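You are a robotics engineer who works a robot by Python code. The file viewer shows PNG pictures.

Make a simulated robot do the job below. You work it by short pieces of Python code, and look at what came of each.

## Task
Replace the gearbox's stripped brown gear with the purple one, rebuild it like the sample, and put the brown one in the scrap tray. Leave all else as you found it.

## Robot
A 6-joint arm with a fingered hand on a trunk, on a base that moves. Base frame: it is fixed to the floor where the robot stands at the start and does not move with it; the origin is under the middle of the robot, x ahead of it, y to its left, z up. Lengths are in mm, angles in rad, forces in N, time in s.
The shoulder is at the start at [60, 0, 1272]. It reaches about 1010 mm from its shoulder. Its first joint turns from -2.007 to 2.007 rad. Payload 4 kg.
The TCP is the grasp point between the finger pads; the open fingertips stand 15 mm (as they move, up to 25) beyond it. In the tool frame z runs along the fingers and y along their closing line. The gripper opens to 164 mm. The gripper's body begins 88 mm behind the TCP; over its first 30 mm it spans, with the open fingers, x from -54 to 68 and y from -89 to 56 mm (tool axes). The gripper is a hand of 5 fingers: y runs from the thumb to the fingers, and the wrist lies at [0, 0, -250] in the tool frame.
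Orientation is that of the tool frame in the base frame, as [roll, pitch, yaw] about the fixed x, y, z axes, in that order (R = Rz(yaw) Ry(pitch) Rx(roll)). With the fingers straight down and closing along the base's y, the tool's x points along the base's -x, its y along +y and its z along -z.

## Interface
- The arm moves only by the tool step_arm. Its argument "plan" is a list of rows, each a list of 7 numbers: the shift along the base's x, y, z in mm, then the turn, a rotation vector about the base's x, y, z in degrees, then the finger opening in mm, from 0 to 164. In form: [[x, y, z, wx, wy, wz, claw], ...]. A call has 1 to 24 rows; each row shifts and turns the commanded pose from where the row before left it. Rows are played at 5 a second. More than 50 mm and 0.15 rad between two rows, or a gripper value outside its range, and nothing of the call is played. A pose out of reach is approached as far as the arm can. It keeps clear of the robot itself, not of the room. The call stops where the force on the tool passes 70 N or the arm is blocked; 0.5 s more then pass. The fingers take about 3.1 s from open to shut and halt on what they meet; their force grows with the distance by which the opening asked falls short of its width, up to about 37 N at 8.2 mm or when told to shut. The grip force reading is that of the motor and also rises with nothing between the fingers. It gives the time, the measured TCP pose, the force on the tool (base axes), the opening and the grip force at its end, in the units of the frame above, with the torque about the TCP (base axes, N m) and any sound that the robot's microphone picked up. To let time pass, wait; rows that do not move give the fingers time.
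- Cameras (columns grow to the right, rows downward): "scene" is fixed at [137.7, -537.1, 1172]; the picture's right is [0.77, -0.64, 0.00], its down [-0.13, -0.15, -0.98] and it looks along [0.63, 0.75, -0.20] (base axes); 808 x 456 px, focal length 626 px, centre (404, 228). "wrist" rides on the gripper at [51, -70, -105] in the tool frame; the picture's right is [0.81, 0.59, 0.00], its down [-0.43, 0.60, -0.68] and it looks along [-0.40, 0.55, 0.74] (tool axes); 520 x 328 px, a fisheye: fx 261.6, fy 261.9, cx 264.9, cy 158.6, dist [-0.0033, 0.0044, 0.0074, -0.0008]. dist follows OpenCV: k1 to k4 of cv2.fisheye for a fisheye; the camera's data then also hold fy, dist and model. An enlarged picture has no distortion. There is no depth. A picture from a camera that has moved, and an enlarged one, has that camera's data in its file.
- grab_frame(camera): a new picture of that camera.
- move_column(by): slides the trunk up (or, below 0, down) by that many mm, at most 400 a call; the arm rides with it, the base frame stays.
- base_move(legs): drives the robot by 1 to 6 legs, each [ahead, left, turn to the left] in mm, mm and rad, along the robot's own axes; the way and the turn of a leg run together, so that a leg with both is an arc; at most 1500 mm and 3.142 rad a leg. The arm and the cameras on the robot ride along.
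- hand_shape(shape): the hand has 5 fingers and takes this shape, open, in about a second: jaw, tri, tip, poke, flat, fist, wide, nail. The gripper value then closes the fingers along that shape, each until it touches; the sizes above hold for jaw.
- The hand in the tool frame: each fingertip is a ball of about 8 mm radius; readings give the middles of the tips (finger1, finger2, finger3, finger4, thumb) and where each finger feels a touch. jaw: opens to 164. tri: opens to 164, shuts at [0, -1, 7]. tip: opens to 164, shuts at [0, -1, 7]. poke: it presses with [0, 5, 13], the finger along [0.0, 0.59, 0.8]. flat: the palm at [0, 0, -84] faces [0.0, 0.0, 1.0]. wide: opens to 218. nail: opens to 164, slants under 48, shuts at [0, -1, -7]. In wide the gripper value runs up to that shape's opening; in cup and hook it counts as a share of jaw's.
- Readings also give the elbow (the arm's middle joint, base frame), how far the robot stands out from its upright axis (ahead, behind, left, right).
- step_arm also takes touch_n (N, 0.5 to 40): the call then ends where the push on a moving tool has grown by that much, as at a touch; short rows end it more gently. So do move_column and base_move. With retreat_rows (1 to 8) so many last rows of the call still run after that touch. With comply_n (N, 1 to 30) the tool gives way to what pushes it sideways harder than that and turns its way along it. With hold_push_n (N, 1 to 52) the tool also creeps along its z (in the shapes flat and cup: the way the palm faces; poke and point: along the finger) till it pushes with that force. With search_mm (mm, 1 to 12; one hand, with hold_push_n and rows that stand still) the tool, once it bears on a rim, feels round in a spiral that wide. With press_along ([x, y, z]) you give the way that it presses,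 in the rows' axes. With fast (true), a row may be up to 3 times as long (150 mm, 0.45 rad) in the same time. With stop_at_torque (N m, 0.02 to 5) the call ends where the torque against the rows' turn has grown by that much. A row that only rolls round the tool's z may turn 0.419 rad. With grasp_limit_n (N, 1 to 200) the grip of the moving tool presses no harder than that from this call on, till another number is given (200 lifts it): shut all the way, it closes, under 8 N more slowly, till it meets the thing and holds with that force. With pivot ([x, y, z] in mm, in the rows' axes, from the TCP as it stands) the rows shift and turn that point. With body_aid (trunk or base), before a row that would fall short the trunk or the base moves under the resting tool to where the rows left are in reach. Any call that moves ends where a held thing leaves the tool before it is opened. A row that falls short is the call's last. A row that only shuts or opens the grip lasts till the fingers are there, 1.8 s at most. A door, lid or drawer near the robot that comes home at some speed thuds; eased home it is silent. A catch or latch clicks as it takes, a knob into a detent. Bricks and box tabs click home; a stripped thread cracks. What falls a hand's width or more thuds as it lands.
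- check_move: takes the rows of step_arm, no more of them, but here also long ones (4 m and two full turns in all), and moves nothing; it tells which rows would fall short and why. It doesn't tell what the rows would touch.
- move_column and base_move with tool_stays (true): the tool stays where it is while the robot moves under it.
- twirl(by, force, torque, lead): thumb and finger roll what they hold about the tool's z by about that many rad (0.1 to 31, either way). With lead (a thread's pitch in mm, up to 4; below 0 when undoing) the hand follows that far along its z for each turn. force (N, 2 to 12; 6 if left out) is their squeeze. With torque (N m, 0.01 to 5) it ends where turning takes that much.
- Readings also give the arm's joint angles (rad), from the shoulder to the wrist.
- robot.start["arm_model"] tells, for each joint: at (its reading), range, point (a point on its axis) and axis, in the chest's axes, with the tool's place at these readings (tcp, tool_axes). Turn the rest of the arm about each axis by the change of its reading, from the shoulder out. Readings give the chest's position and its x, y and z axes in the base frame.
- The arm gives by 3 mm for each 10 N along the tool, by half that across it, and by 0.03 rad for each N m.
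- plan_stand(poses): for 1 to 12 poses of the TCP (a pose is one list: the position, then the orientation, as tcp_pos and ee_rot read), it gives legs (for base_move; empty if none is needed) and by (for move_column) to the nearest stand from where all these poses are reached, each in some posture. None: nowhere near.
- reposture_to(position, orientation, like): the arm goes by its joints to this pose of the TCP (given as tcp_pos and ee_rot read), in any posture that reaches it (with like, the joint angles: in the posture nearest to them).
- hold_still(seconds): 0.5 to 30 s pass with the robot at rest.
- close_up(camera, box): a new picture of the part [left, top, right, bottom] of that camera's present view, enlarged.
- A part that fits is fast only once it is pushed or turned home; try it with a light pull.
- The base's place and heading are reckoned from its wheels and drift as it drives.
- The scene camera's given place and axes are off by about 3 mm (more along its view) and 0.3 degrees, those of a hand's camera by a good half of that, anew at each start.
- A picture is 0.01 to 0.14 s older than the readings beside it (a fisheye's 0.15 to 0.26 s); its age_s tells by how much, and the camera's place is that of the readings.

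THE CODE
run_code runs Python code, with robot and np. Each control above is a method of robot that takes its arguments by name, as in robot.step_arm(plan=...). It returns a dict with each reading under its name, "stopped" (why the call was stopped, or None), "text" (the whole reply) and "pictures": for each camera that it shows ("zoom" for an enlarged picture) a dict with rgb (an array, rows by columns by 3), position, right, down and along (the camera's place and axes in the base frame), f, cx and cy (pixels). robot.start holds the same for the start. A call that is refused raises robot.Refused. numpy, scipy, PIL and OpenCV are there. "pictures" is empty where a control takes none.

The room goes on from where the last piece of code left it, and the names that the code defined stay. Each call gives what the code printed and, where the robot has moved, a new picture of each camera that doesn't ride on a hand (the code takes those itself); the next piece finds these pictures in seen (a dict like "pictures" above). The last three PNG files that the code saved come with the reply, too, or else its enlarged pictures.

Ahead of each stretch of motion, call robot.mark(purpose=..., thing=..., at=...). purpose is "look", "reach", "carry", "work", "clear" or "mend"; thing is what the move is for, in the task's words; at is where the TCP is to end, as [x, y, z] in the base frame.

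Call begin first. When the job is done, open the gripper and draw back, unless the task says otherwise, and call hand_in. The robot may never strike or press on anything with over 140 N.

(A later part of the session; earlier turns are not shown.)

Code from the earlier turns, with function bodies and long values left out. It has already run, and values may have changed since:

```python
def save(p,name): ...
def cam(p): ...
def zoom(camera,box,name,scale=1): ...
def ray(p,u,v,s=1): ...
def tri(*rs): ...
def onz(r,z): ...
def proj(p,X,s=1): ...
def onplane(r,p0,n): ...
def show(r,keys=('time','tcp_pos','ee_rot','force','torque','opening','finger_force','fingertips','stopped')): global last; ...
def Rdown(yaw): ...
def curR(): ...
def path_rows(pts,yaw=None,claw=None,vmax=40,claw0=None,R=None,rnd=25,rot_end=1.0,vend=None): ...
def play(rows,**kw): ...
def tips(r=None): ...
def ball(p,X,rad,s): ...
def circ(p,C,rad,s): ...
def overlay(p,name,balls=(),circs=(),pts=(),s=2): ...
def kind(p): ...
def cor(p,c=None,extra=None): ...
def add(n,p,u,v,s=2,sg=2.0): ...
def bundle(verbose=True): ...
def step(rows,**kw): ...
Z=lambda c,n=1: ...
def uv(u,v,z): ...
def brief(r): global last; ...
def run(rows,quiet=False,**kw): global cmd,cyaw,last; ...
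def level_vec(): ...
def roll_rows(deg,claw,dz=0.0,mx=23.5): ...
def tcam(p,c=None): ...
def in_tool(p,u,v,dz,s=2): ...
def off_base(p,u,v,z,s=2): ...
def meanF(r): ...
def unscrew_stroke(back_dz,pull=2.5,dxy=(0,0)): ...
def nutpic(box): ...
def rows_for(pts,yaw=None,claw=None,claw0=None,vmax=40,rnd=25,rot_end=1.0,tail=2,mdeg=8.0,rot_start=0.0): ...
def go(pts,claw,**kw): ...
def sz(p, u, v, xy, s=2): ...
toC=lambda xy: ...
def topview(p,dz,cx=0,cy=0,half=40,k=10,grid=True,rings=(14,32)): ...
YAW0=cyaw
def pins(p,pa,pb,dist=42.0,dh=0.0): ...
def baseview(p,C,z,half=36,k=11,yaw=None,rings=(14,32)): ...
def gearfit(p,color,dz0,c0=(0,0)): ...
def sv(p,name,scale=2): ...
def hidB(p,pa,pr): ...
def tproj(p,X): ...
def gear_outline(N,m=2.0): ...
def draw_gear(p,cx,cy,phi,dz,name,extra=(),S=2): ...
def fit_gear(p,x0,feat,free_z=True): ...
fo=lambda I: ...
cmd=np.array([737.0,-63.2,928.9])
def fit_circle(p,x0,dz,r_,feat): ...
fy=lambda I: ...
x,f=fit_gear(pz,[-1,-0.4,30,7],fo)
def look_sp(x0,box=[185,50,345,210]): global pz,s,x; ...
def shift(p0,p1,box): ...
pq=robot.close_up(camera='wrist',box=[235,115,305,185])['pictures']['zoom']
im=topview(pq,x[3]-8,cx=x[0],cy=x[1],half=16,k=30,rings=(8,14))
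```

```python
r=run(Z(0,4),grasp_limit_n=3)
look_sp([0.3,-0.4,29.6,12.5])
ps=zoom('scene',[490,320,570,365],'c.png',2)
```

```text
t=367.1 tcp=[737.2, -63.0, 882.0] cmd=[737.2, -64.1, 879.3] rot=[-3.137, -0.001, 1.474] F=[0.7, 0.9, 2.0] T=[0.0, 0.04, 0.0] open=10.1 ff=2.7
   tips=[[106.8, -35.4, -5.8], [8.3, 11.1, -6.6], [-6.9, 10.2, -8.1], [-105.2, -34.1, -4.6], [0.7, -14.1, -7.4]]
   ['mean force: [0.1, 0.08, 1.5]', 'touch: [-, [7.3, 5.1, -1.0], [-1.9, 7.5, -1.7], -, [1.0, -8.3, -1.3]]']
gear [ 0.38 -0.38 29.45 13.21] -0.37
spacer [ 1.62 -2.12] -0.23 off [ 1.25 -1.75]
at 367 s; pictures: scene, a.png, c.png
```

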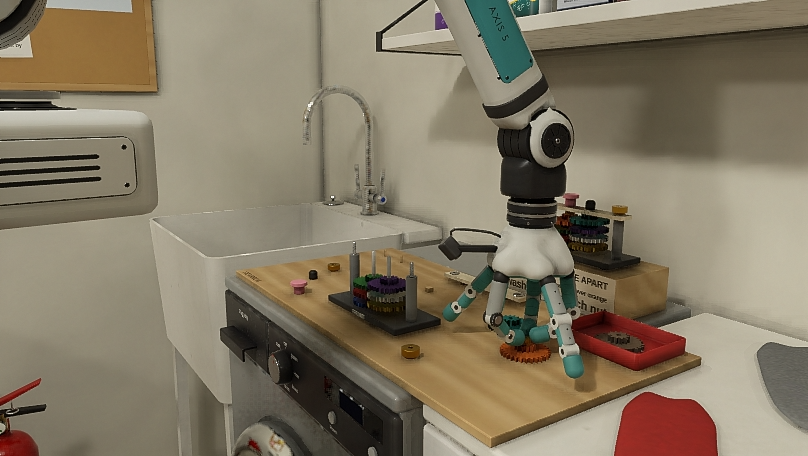

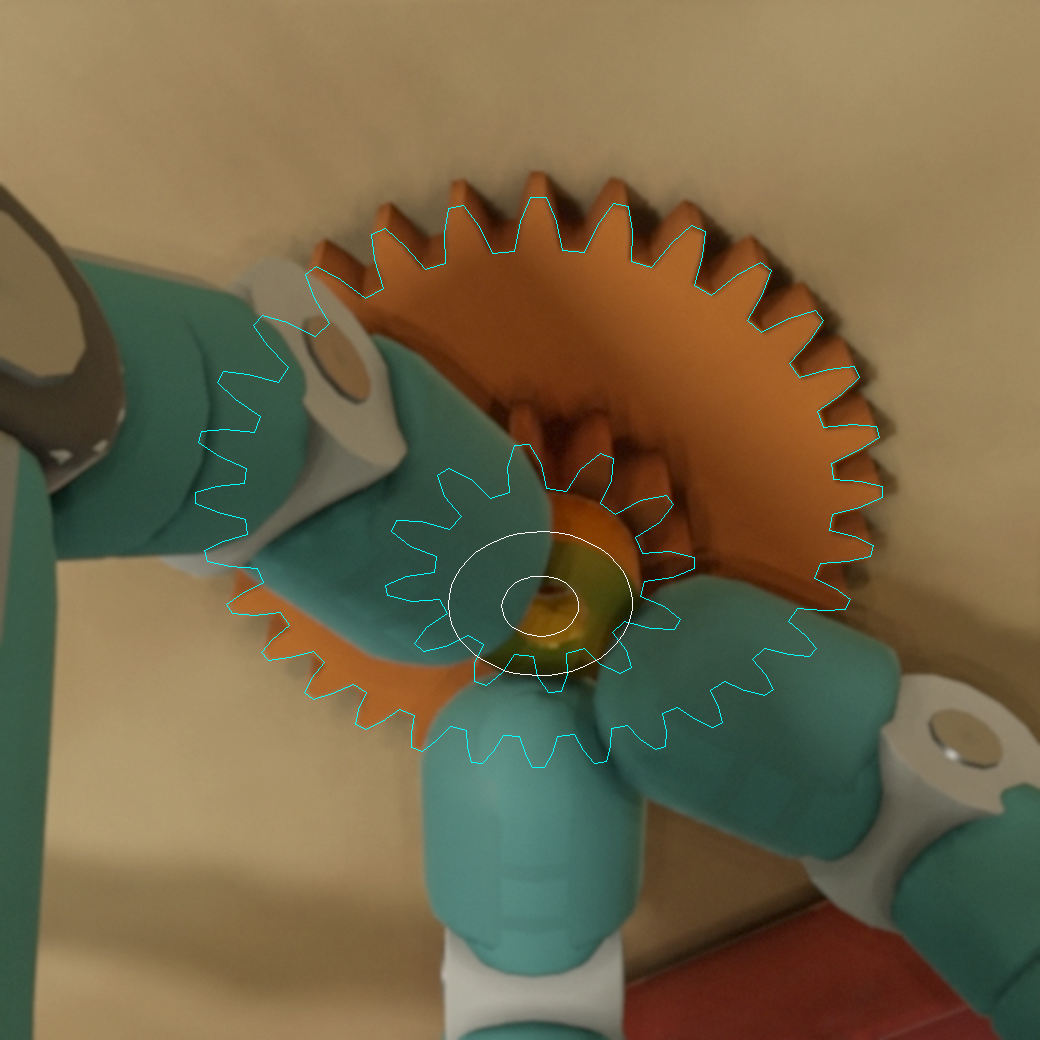

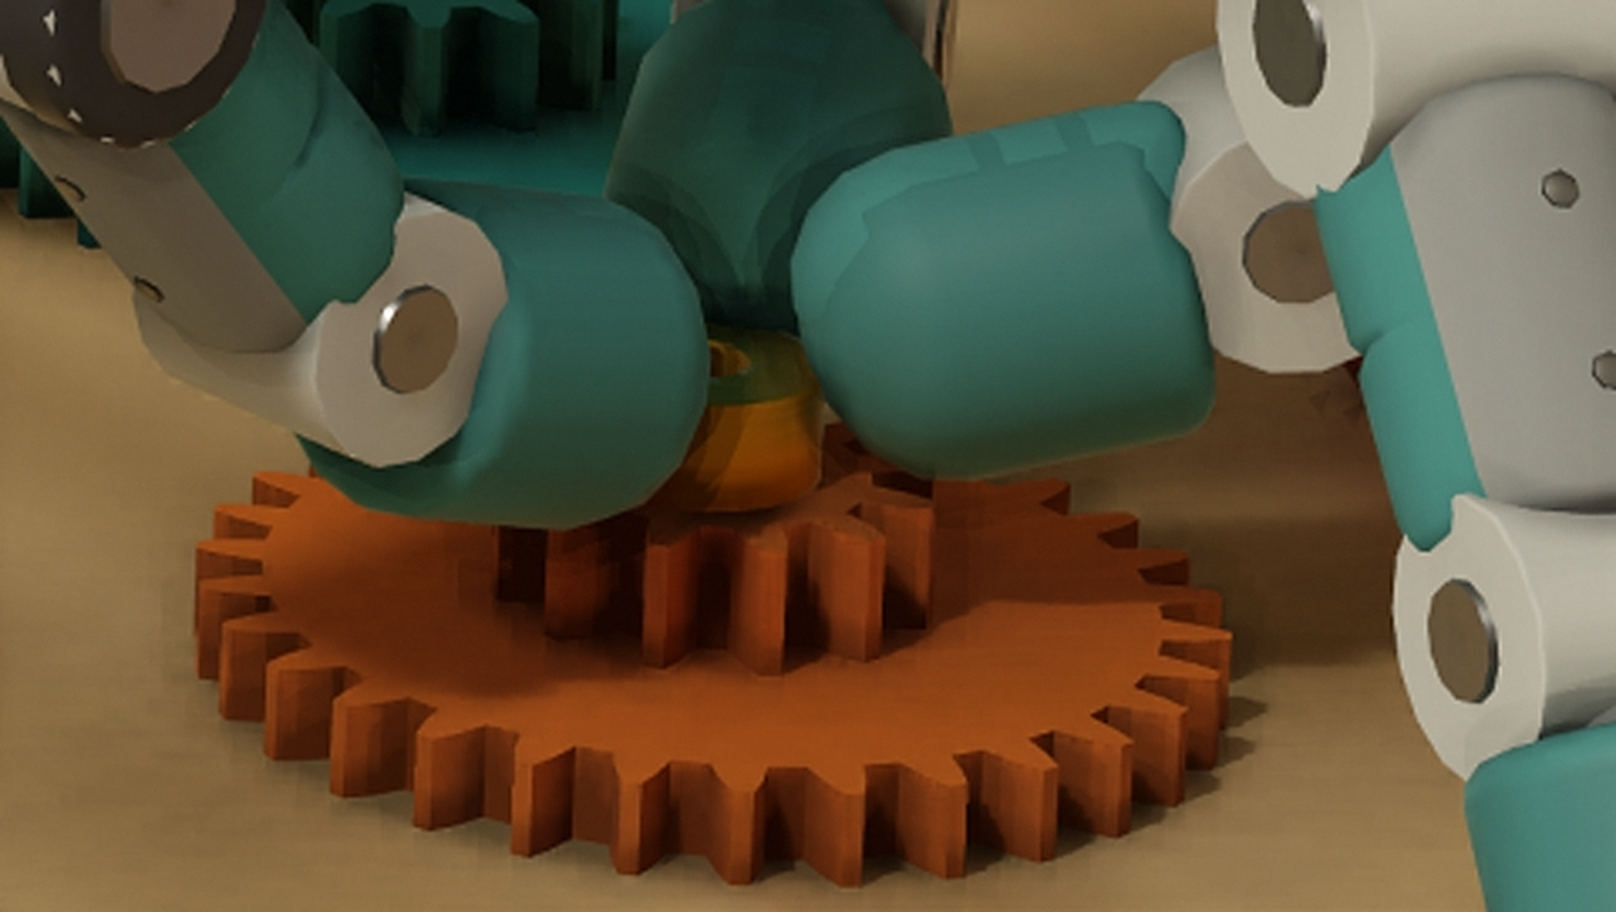

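```python
r=run([[0,-0.6,0.1,0,0,0,0]]*3+Z(0,3))
look_sp([1.6,-0.4,29.6,13.2])
ps=zoom('scene',[490,320,570,365],'c.png',2)
pq=robot.close_up(camera='wrist',box=[235,105,305,175])['pictures']['zoom']
im=topview(pq,x[3]-8,cx=x[0],cy=x[1],half=16,k=30,rings=(8,14)); im.save('b.png')
```

```text
t=368.4 tcp=[737.1, -63.5, 881.4] cmd=[737.2, -65.9, 879.6] rot=[-3.136, -0.001, 1.474] F=[1.0, 0.4, 0.3] T=[0.01, 0.02, 0.04] open=10.3 ff=3.2
   tips=[[106.8, -35.4, -5.8], [8.3, 11.1, -6.6], [-6.9, 10.2, -8.1], [-101.4, -33.1, -1.8], [-0.3, -12.7, -7.1]]
   ['mean force: [0.1, 0.49, -0.25]', 'touch: [-, [6.4, 5.4, -0.5], [-2.3, 7.5, -2.0], -, [1.5, -8.5, -1.1]]']
gear [ 1.09 -0.84 29.46 13.3 ] -0.38
spacer [ 1.78 -1.52] -0.23 off [ 0.68 -0.68]
at 368 s; pictures: scene, a.png, c.png, b.png
```

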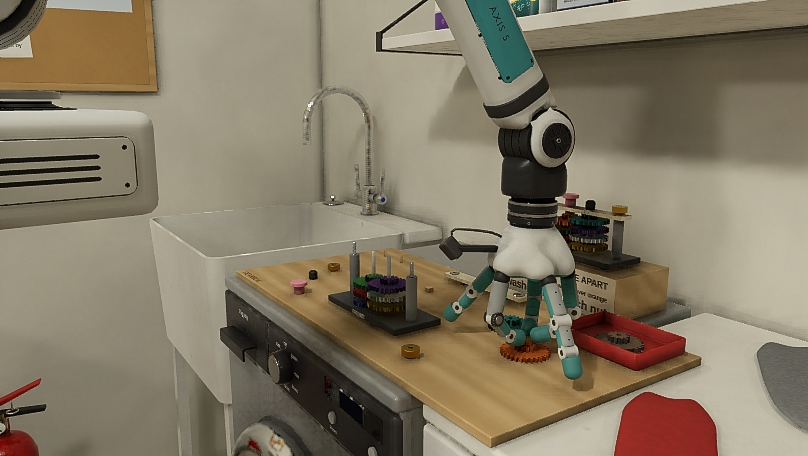

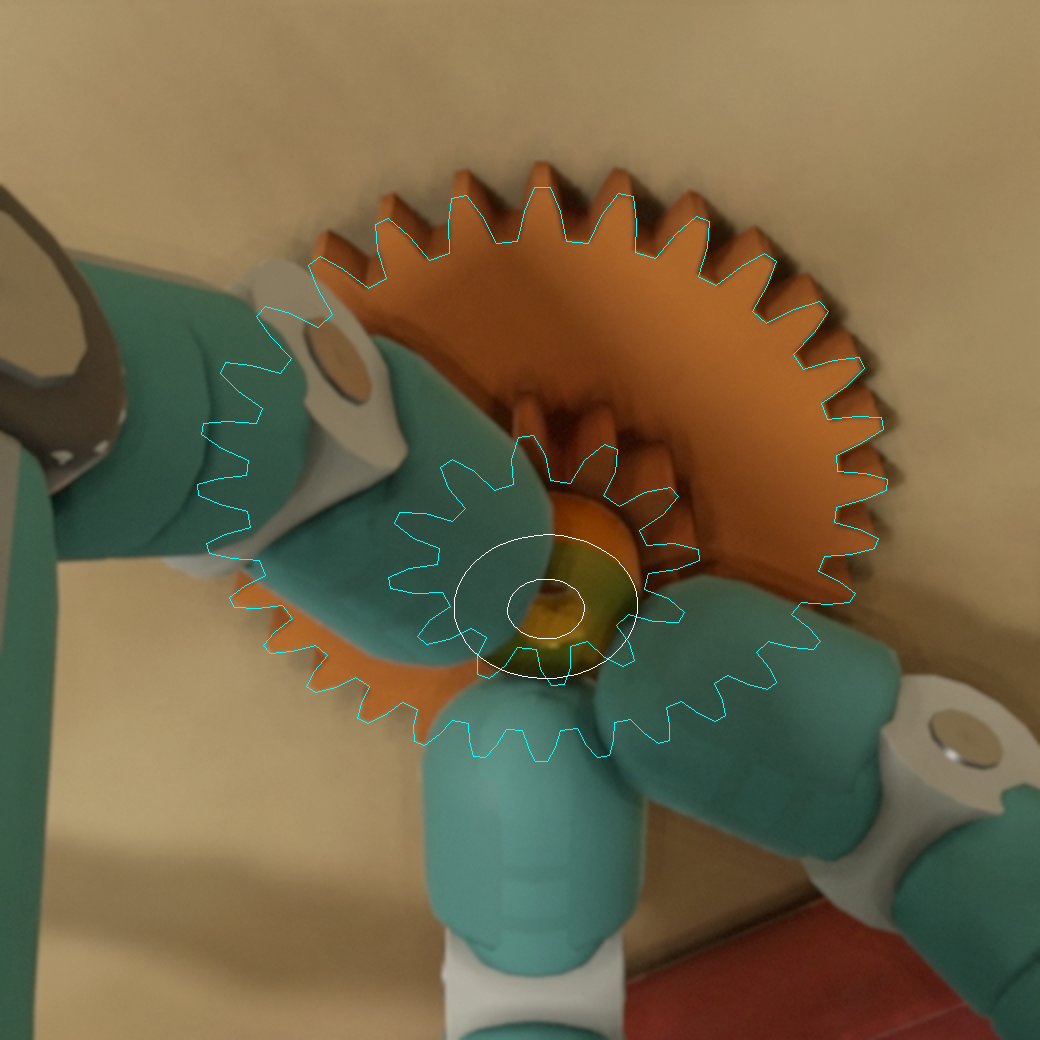

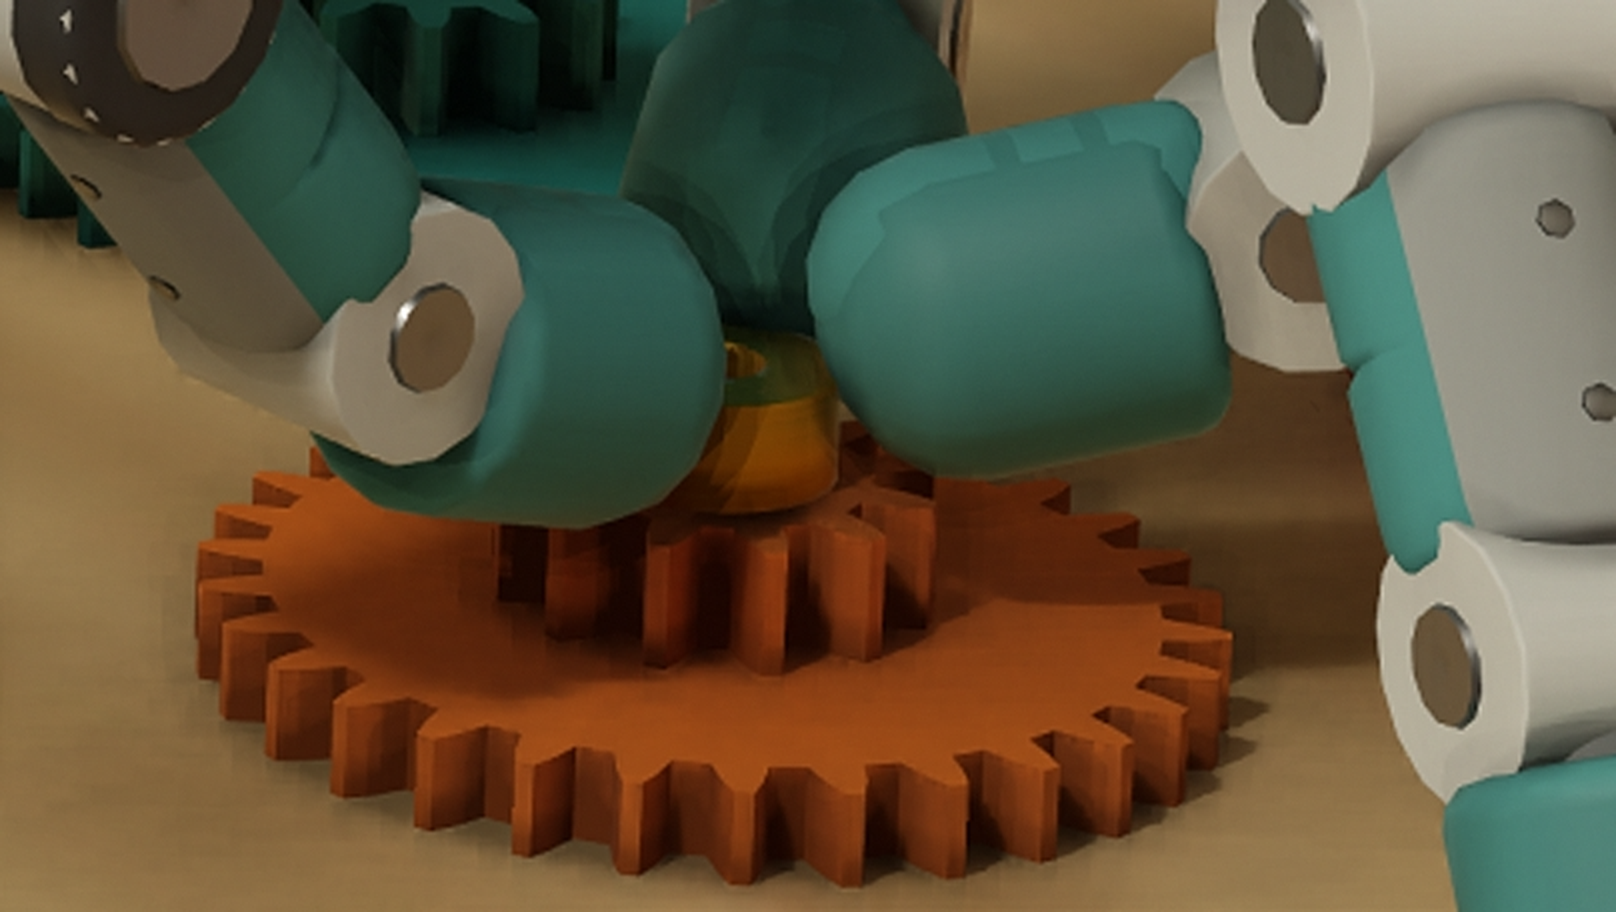

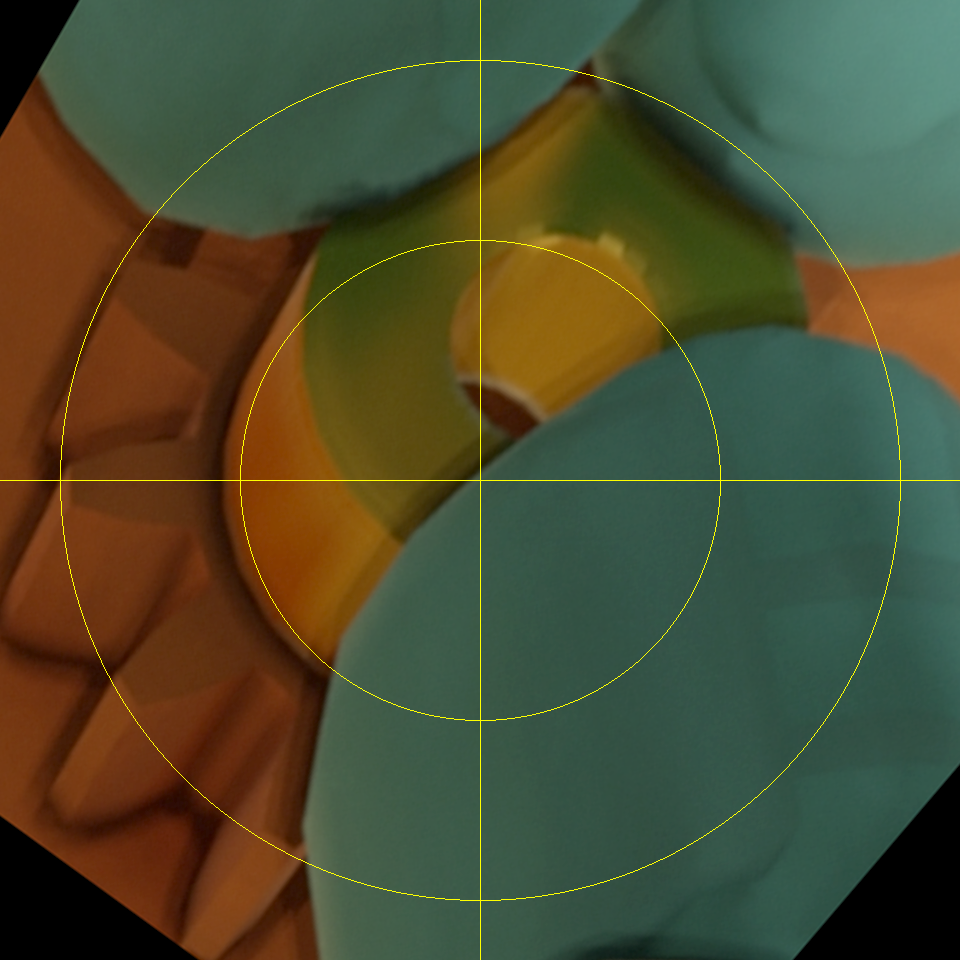

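```python
r=run([[-0.1,-0.4,0,0,0,0,0]]*2+Z(0,3))
look_sp([1.8,-0.8,29.6,13.2])
ps=zoom('scene',[490,320,570,365],'c.png',2)
pq=robot.close_up(camera='wrist',box=[235,105,305,175])['pictures']['zoom']
im=topview(pq,x[3]-8,cx=x[0],cy=x[1],half=16,k=30,rings=(8,14)); im.save('b.png')
```

```text
t=369.5 tcp=[738.2, -64.9, 881.3] cmd=[737.0, -66.7, 879.6] rot=[-3.137, -0.001, 1.474] F=[0.4, 0.4, 2.0] T=[0.02, 0.0, -0.01] open=10.3 ff=2.9
   tips=[[106.8, -35.4, -5.8], [8.3, 11.1, -6.6], [-6.9, 10.2, -8.1], [-101.4, -33.1, -1.8], [-1.0, -12.6, -8.0]]
   ['mean force: [-0.56, 0.5, 1.93]', 'touch: [-, [6.9, 5.2, -1.1], [-2.5, 7.4, -2.5], -, [0.7, -7.9, -0.5]]']
gear [ 2.63 -0.83 29.42 13.26] -0.36
spacer [ 1.86 -1.05] -0.23 off [-0.77 -0.22]
at 370 s; pictures: scene, a.png, c.png, b.png
```

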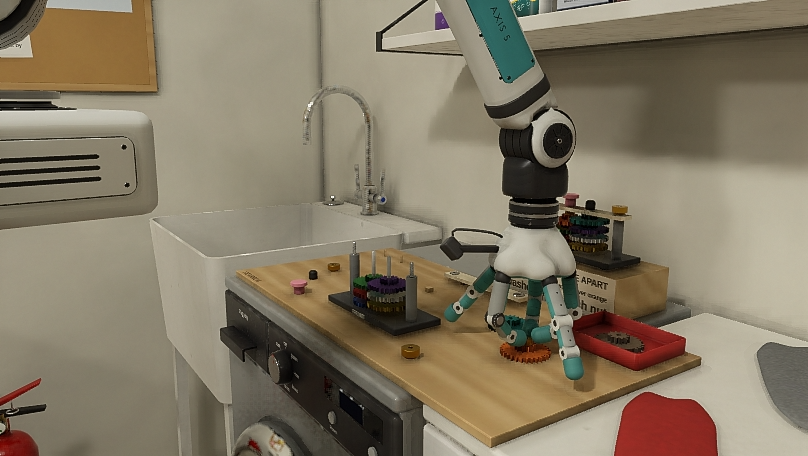

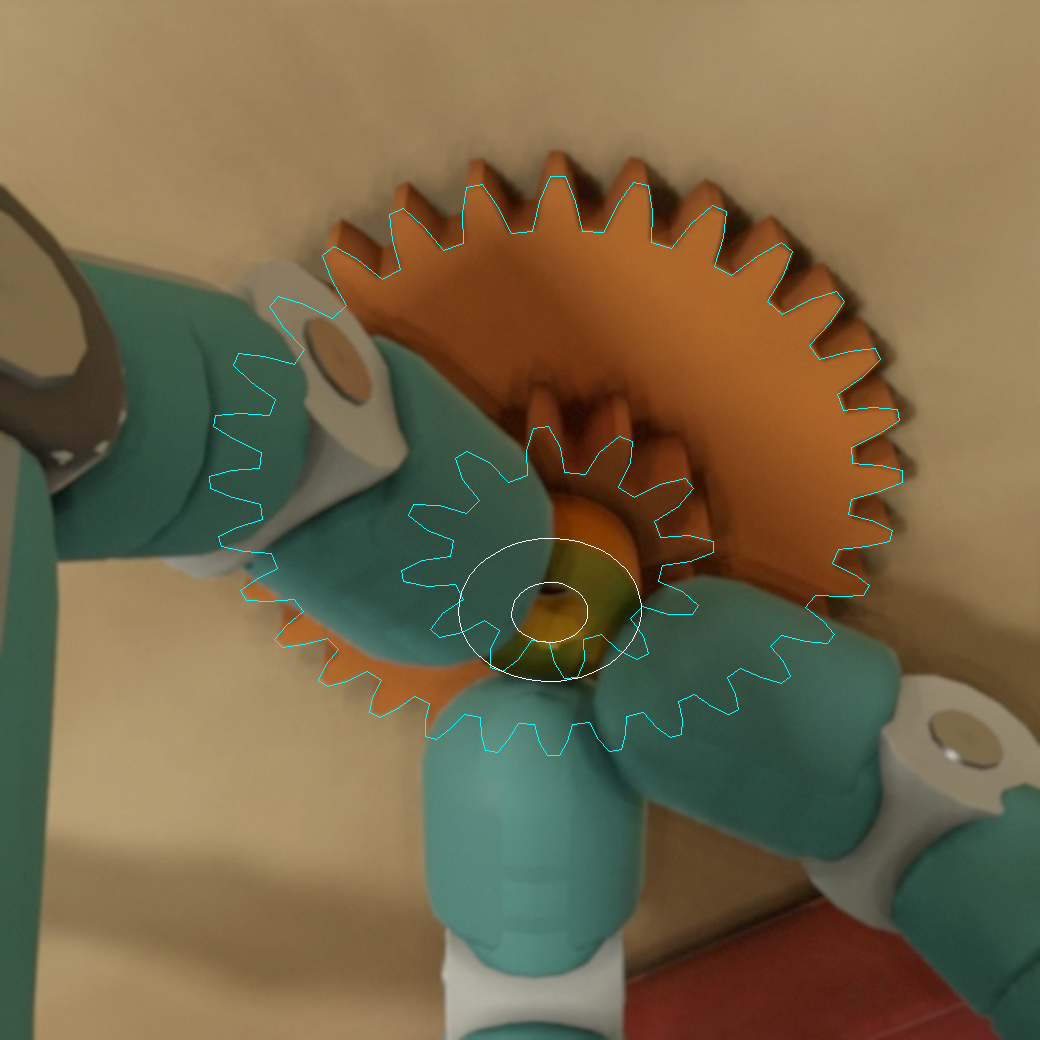

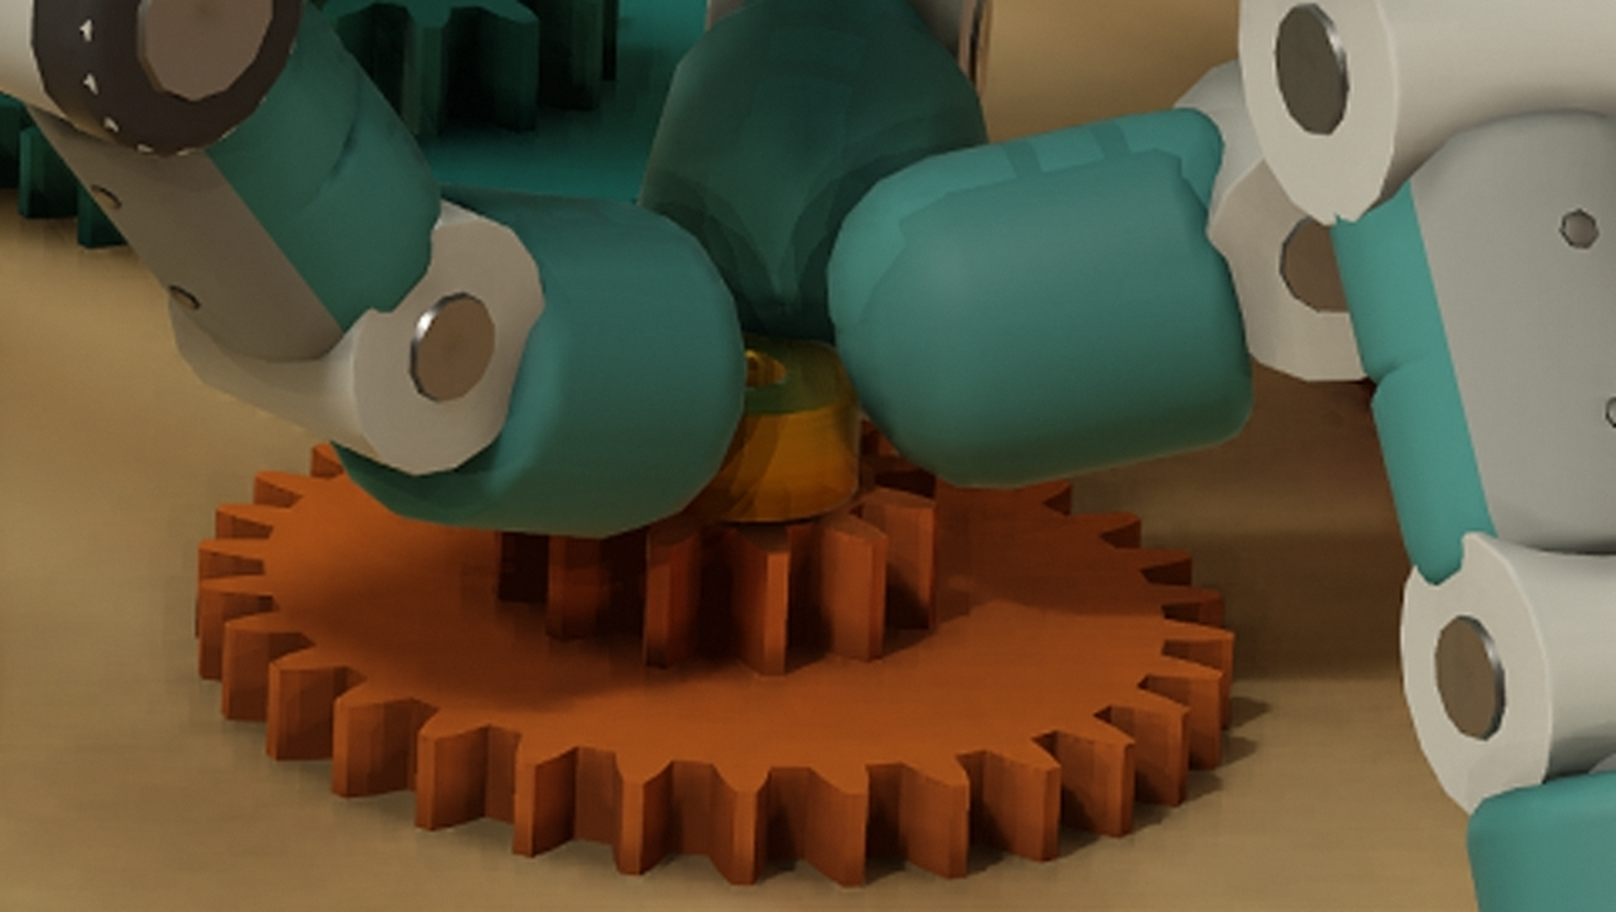

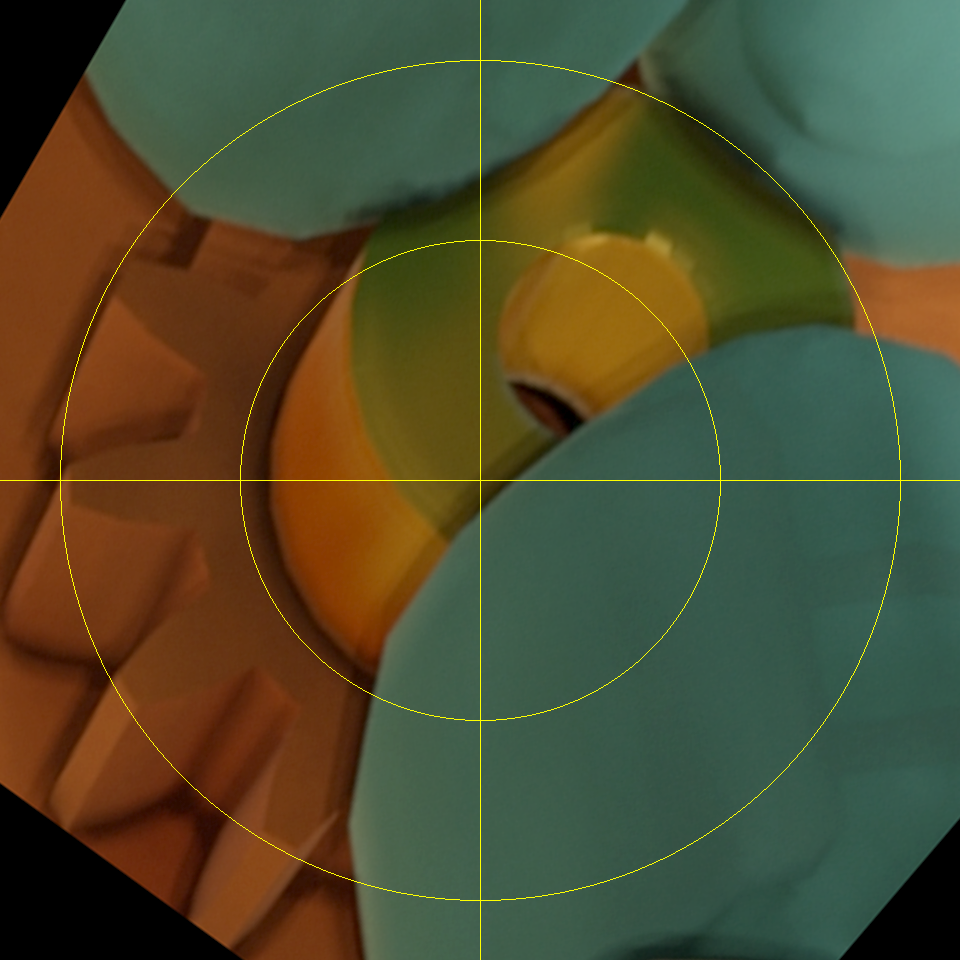

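```python
r=run([[0.05,0.3,0,0,0,0,0]]*3+Z(0,3))
look_sp([2,-0.8,29.6,13.2])
ps=zoom('scene',[490,320,570,365],'c.png',2)
pq=robot.close_up(camera='wrist',box=[235,105,305,175])['pictures']['zoom']
im=topview(pq,x[3]-8,cx=x[0],cy=x[1],half=16,k=30,rings=(8,14)); im.save('b.png')
```

```text
t=370.8 tcp=[739.0, -64.6, 881.2] cmd=[737.2, -65.8, 879.6] rot=[-3.137, -0.001, 1.474] F=[-0.4, -0.3, 2.7] T=[0.04, 0.0, -0.01] open=10.5 ff=3.6
   tips=[[107.7, -34.8, -5.1], [8.3, 11.1, -6.6], [-8.4, 9.9, -7.9], [-101.3, -33.6, -2.2], [-1.0, -12.6, -8.0]]
   ['mean force: [-0.33, -0.62, 2.4]', 'touch: [-, [7.2, 5.4, -1.0], [-2.6, 6.5, -0.5], -, [1.4, -8.4, -1.8]]']
gear [ 1.99 -0.97 29.43 13.13] -0.35
spacer [ 1.74 -0.97] -0.21 off [-0.25 -0.  ]
at 371 s; pictures: scene, a.png, c.png, b.png
```

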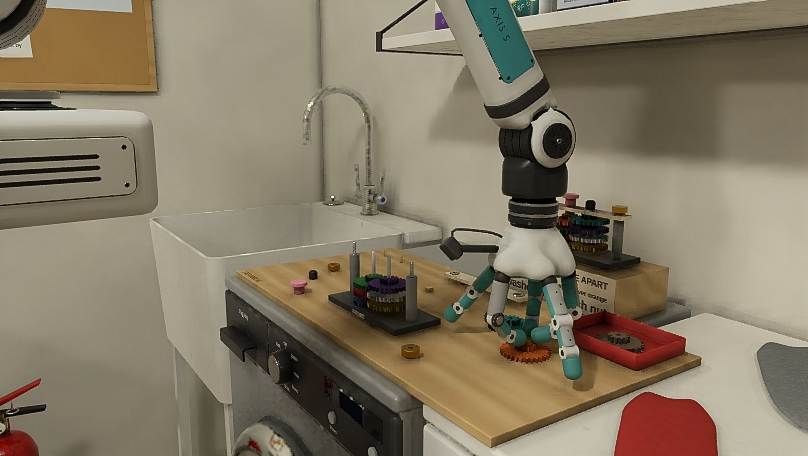

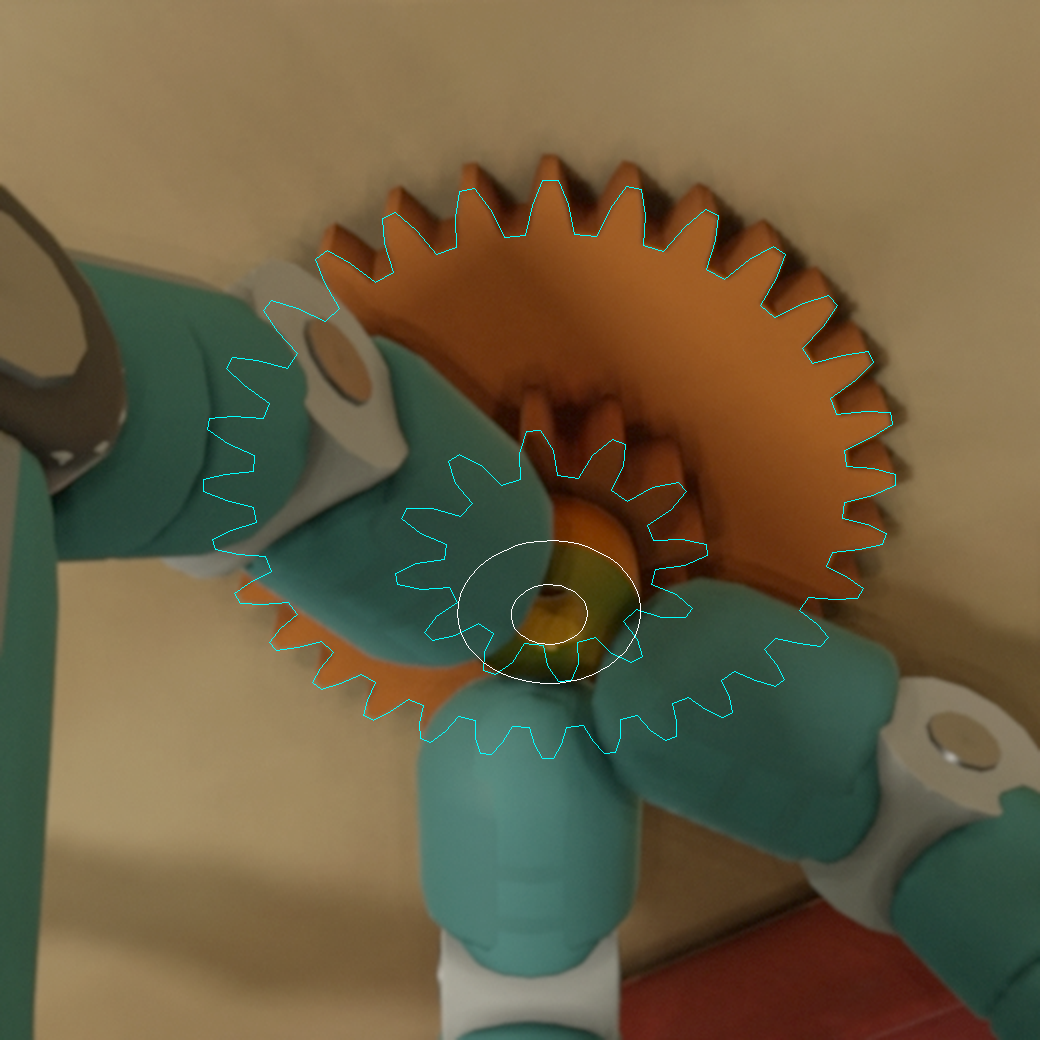

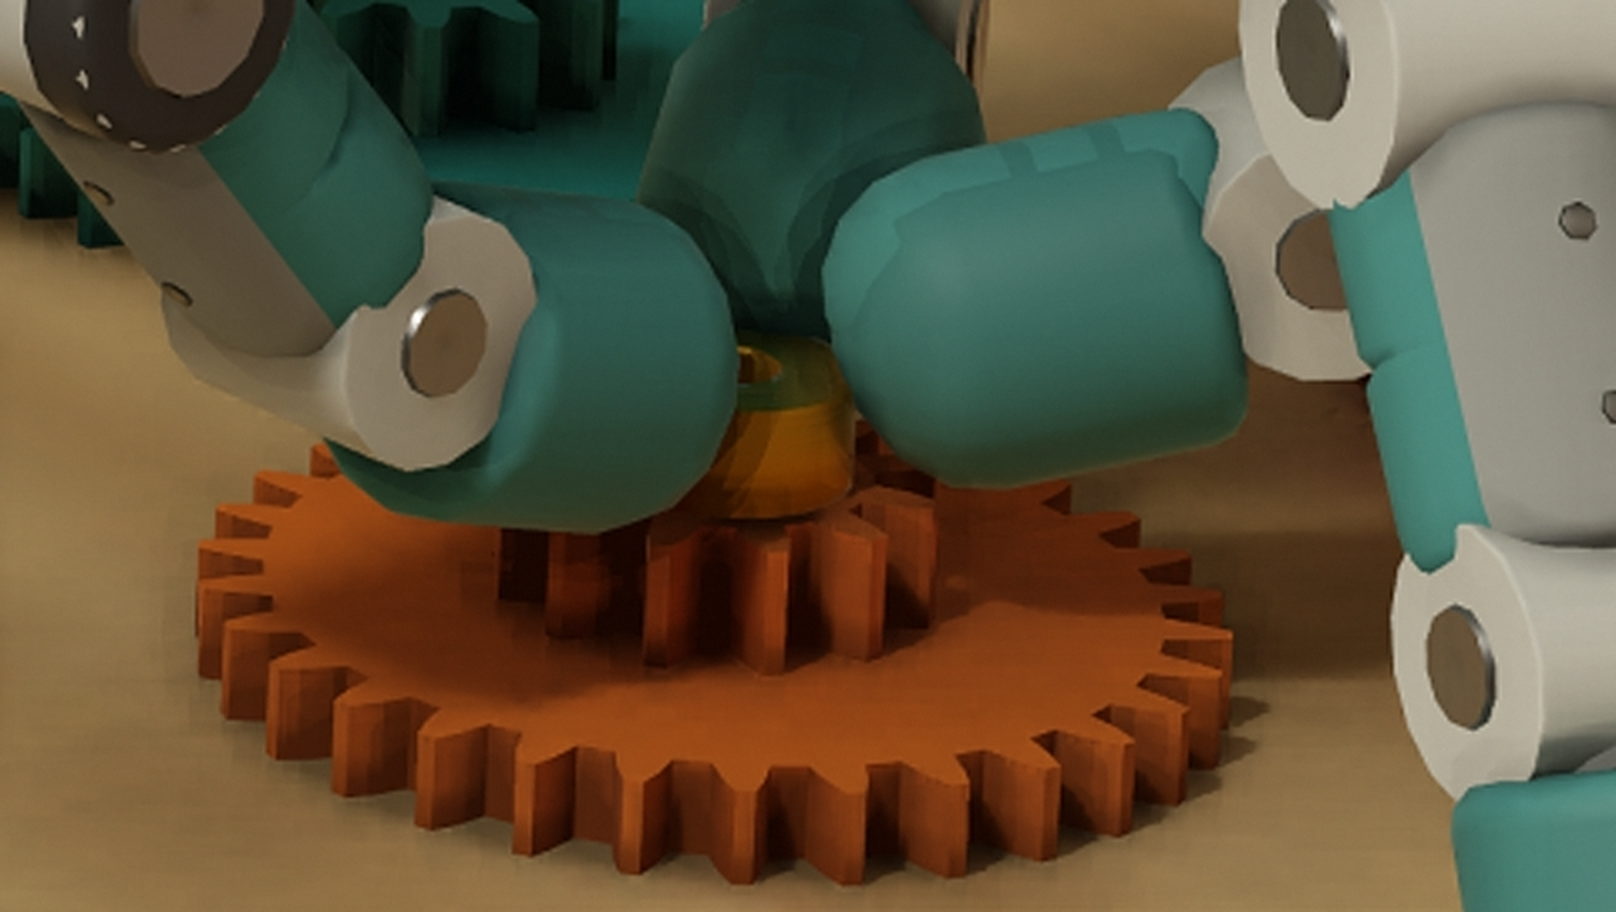

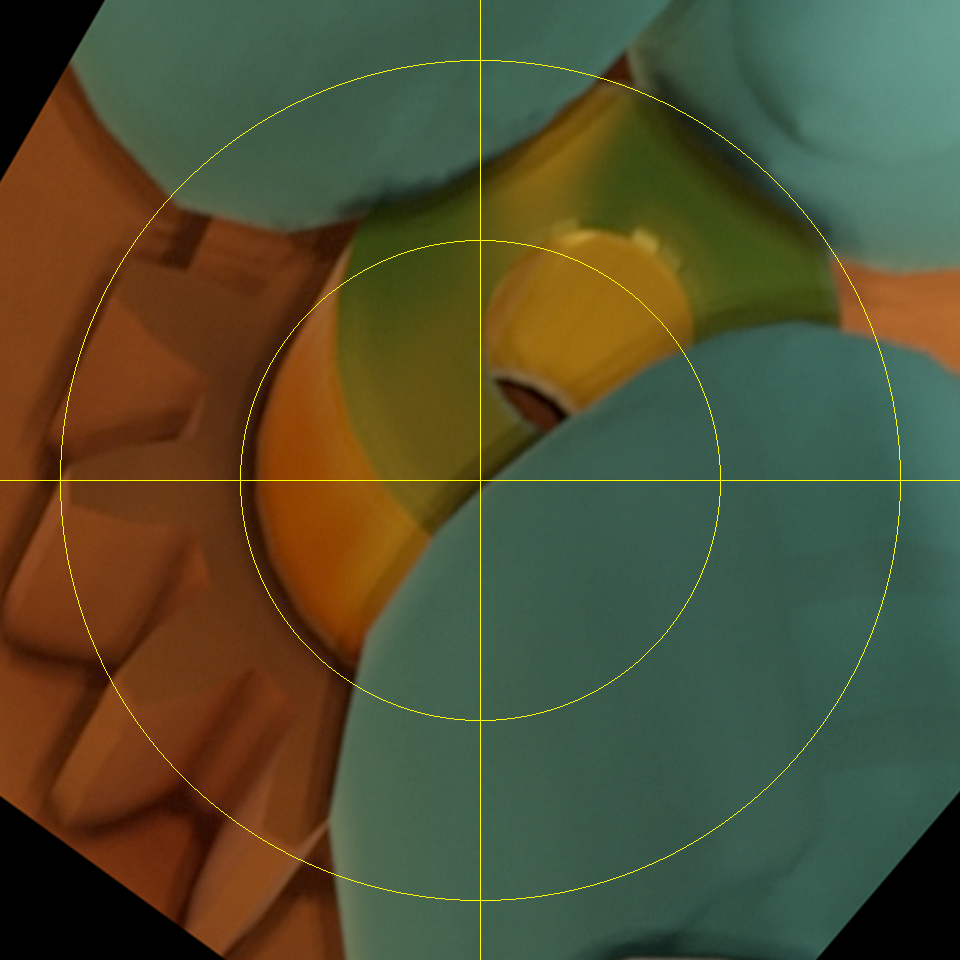

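```python
r=run(Z(35,1)+Z(35,2))
look_sp([1.8,-0.8,29.6,12.7])
ps=zoom('scene',[490,320,570,365],'c.png',2)
pq=robot.close_up(camera='wrist',box=[235,105,305,175])['pictures']['zoom']
im=topview(pq,x[3]-8,cx=x[0],cy=x[1],half=16,k=30,rings=(8,14)); im.save('b.png')
```

```text
t=372.7 tcp=[738.6, -65.0, 880.6] cmd=[737.2, -65.8, 879.6] rot=[-3.137, -0.001, 1.474] F=[-0.6, -1.5, -0.5] T=[-0.03, -0.05, -0.01] open=35.0 ff=0.0
   tips=[[110.9, -36.2, -9.2], [14.7, 20.4, -7.2], [-15.1, 19.5, -7.8], [-111.3, -36.5, -9.1], [0.4, -26.5, -8.2]]
   ['mean force: [-0.09, -0.03, 0.51]']
gear [ 1.82 -0.88 29.42 12.36] -0.49
spacer [ 1.43 -0.84] -0.93 off [-0.39  0.04]
at 373 s; pictures: scene, a.png, c.png, b.png
```

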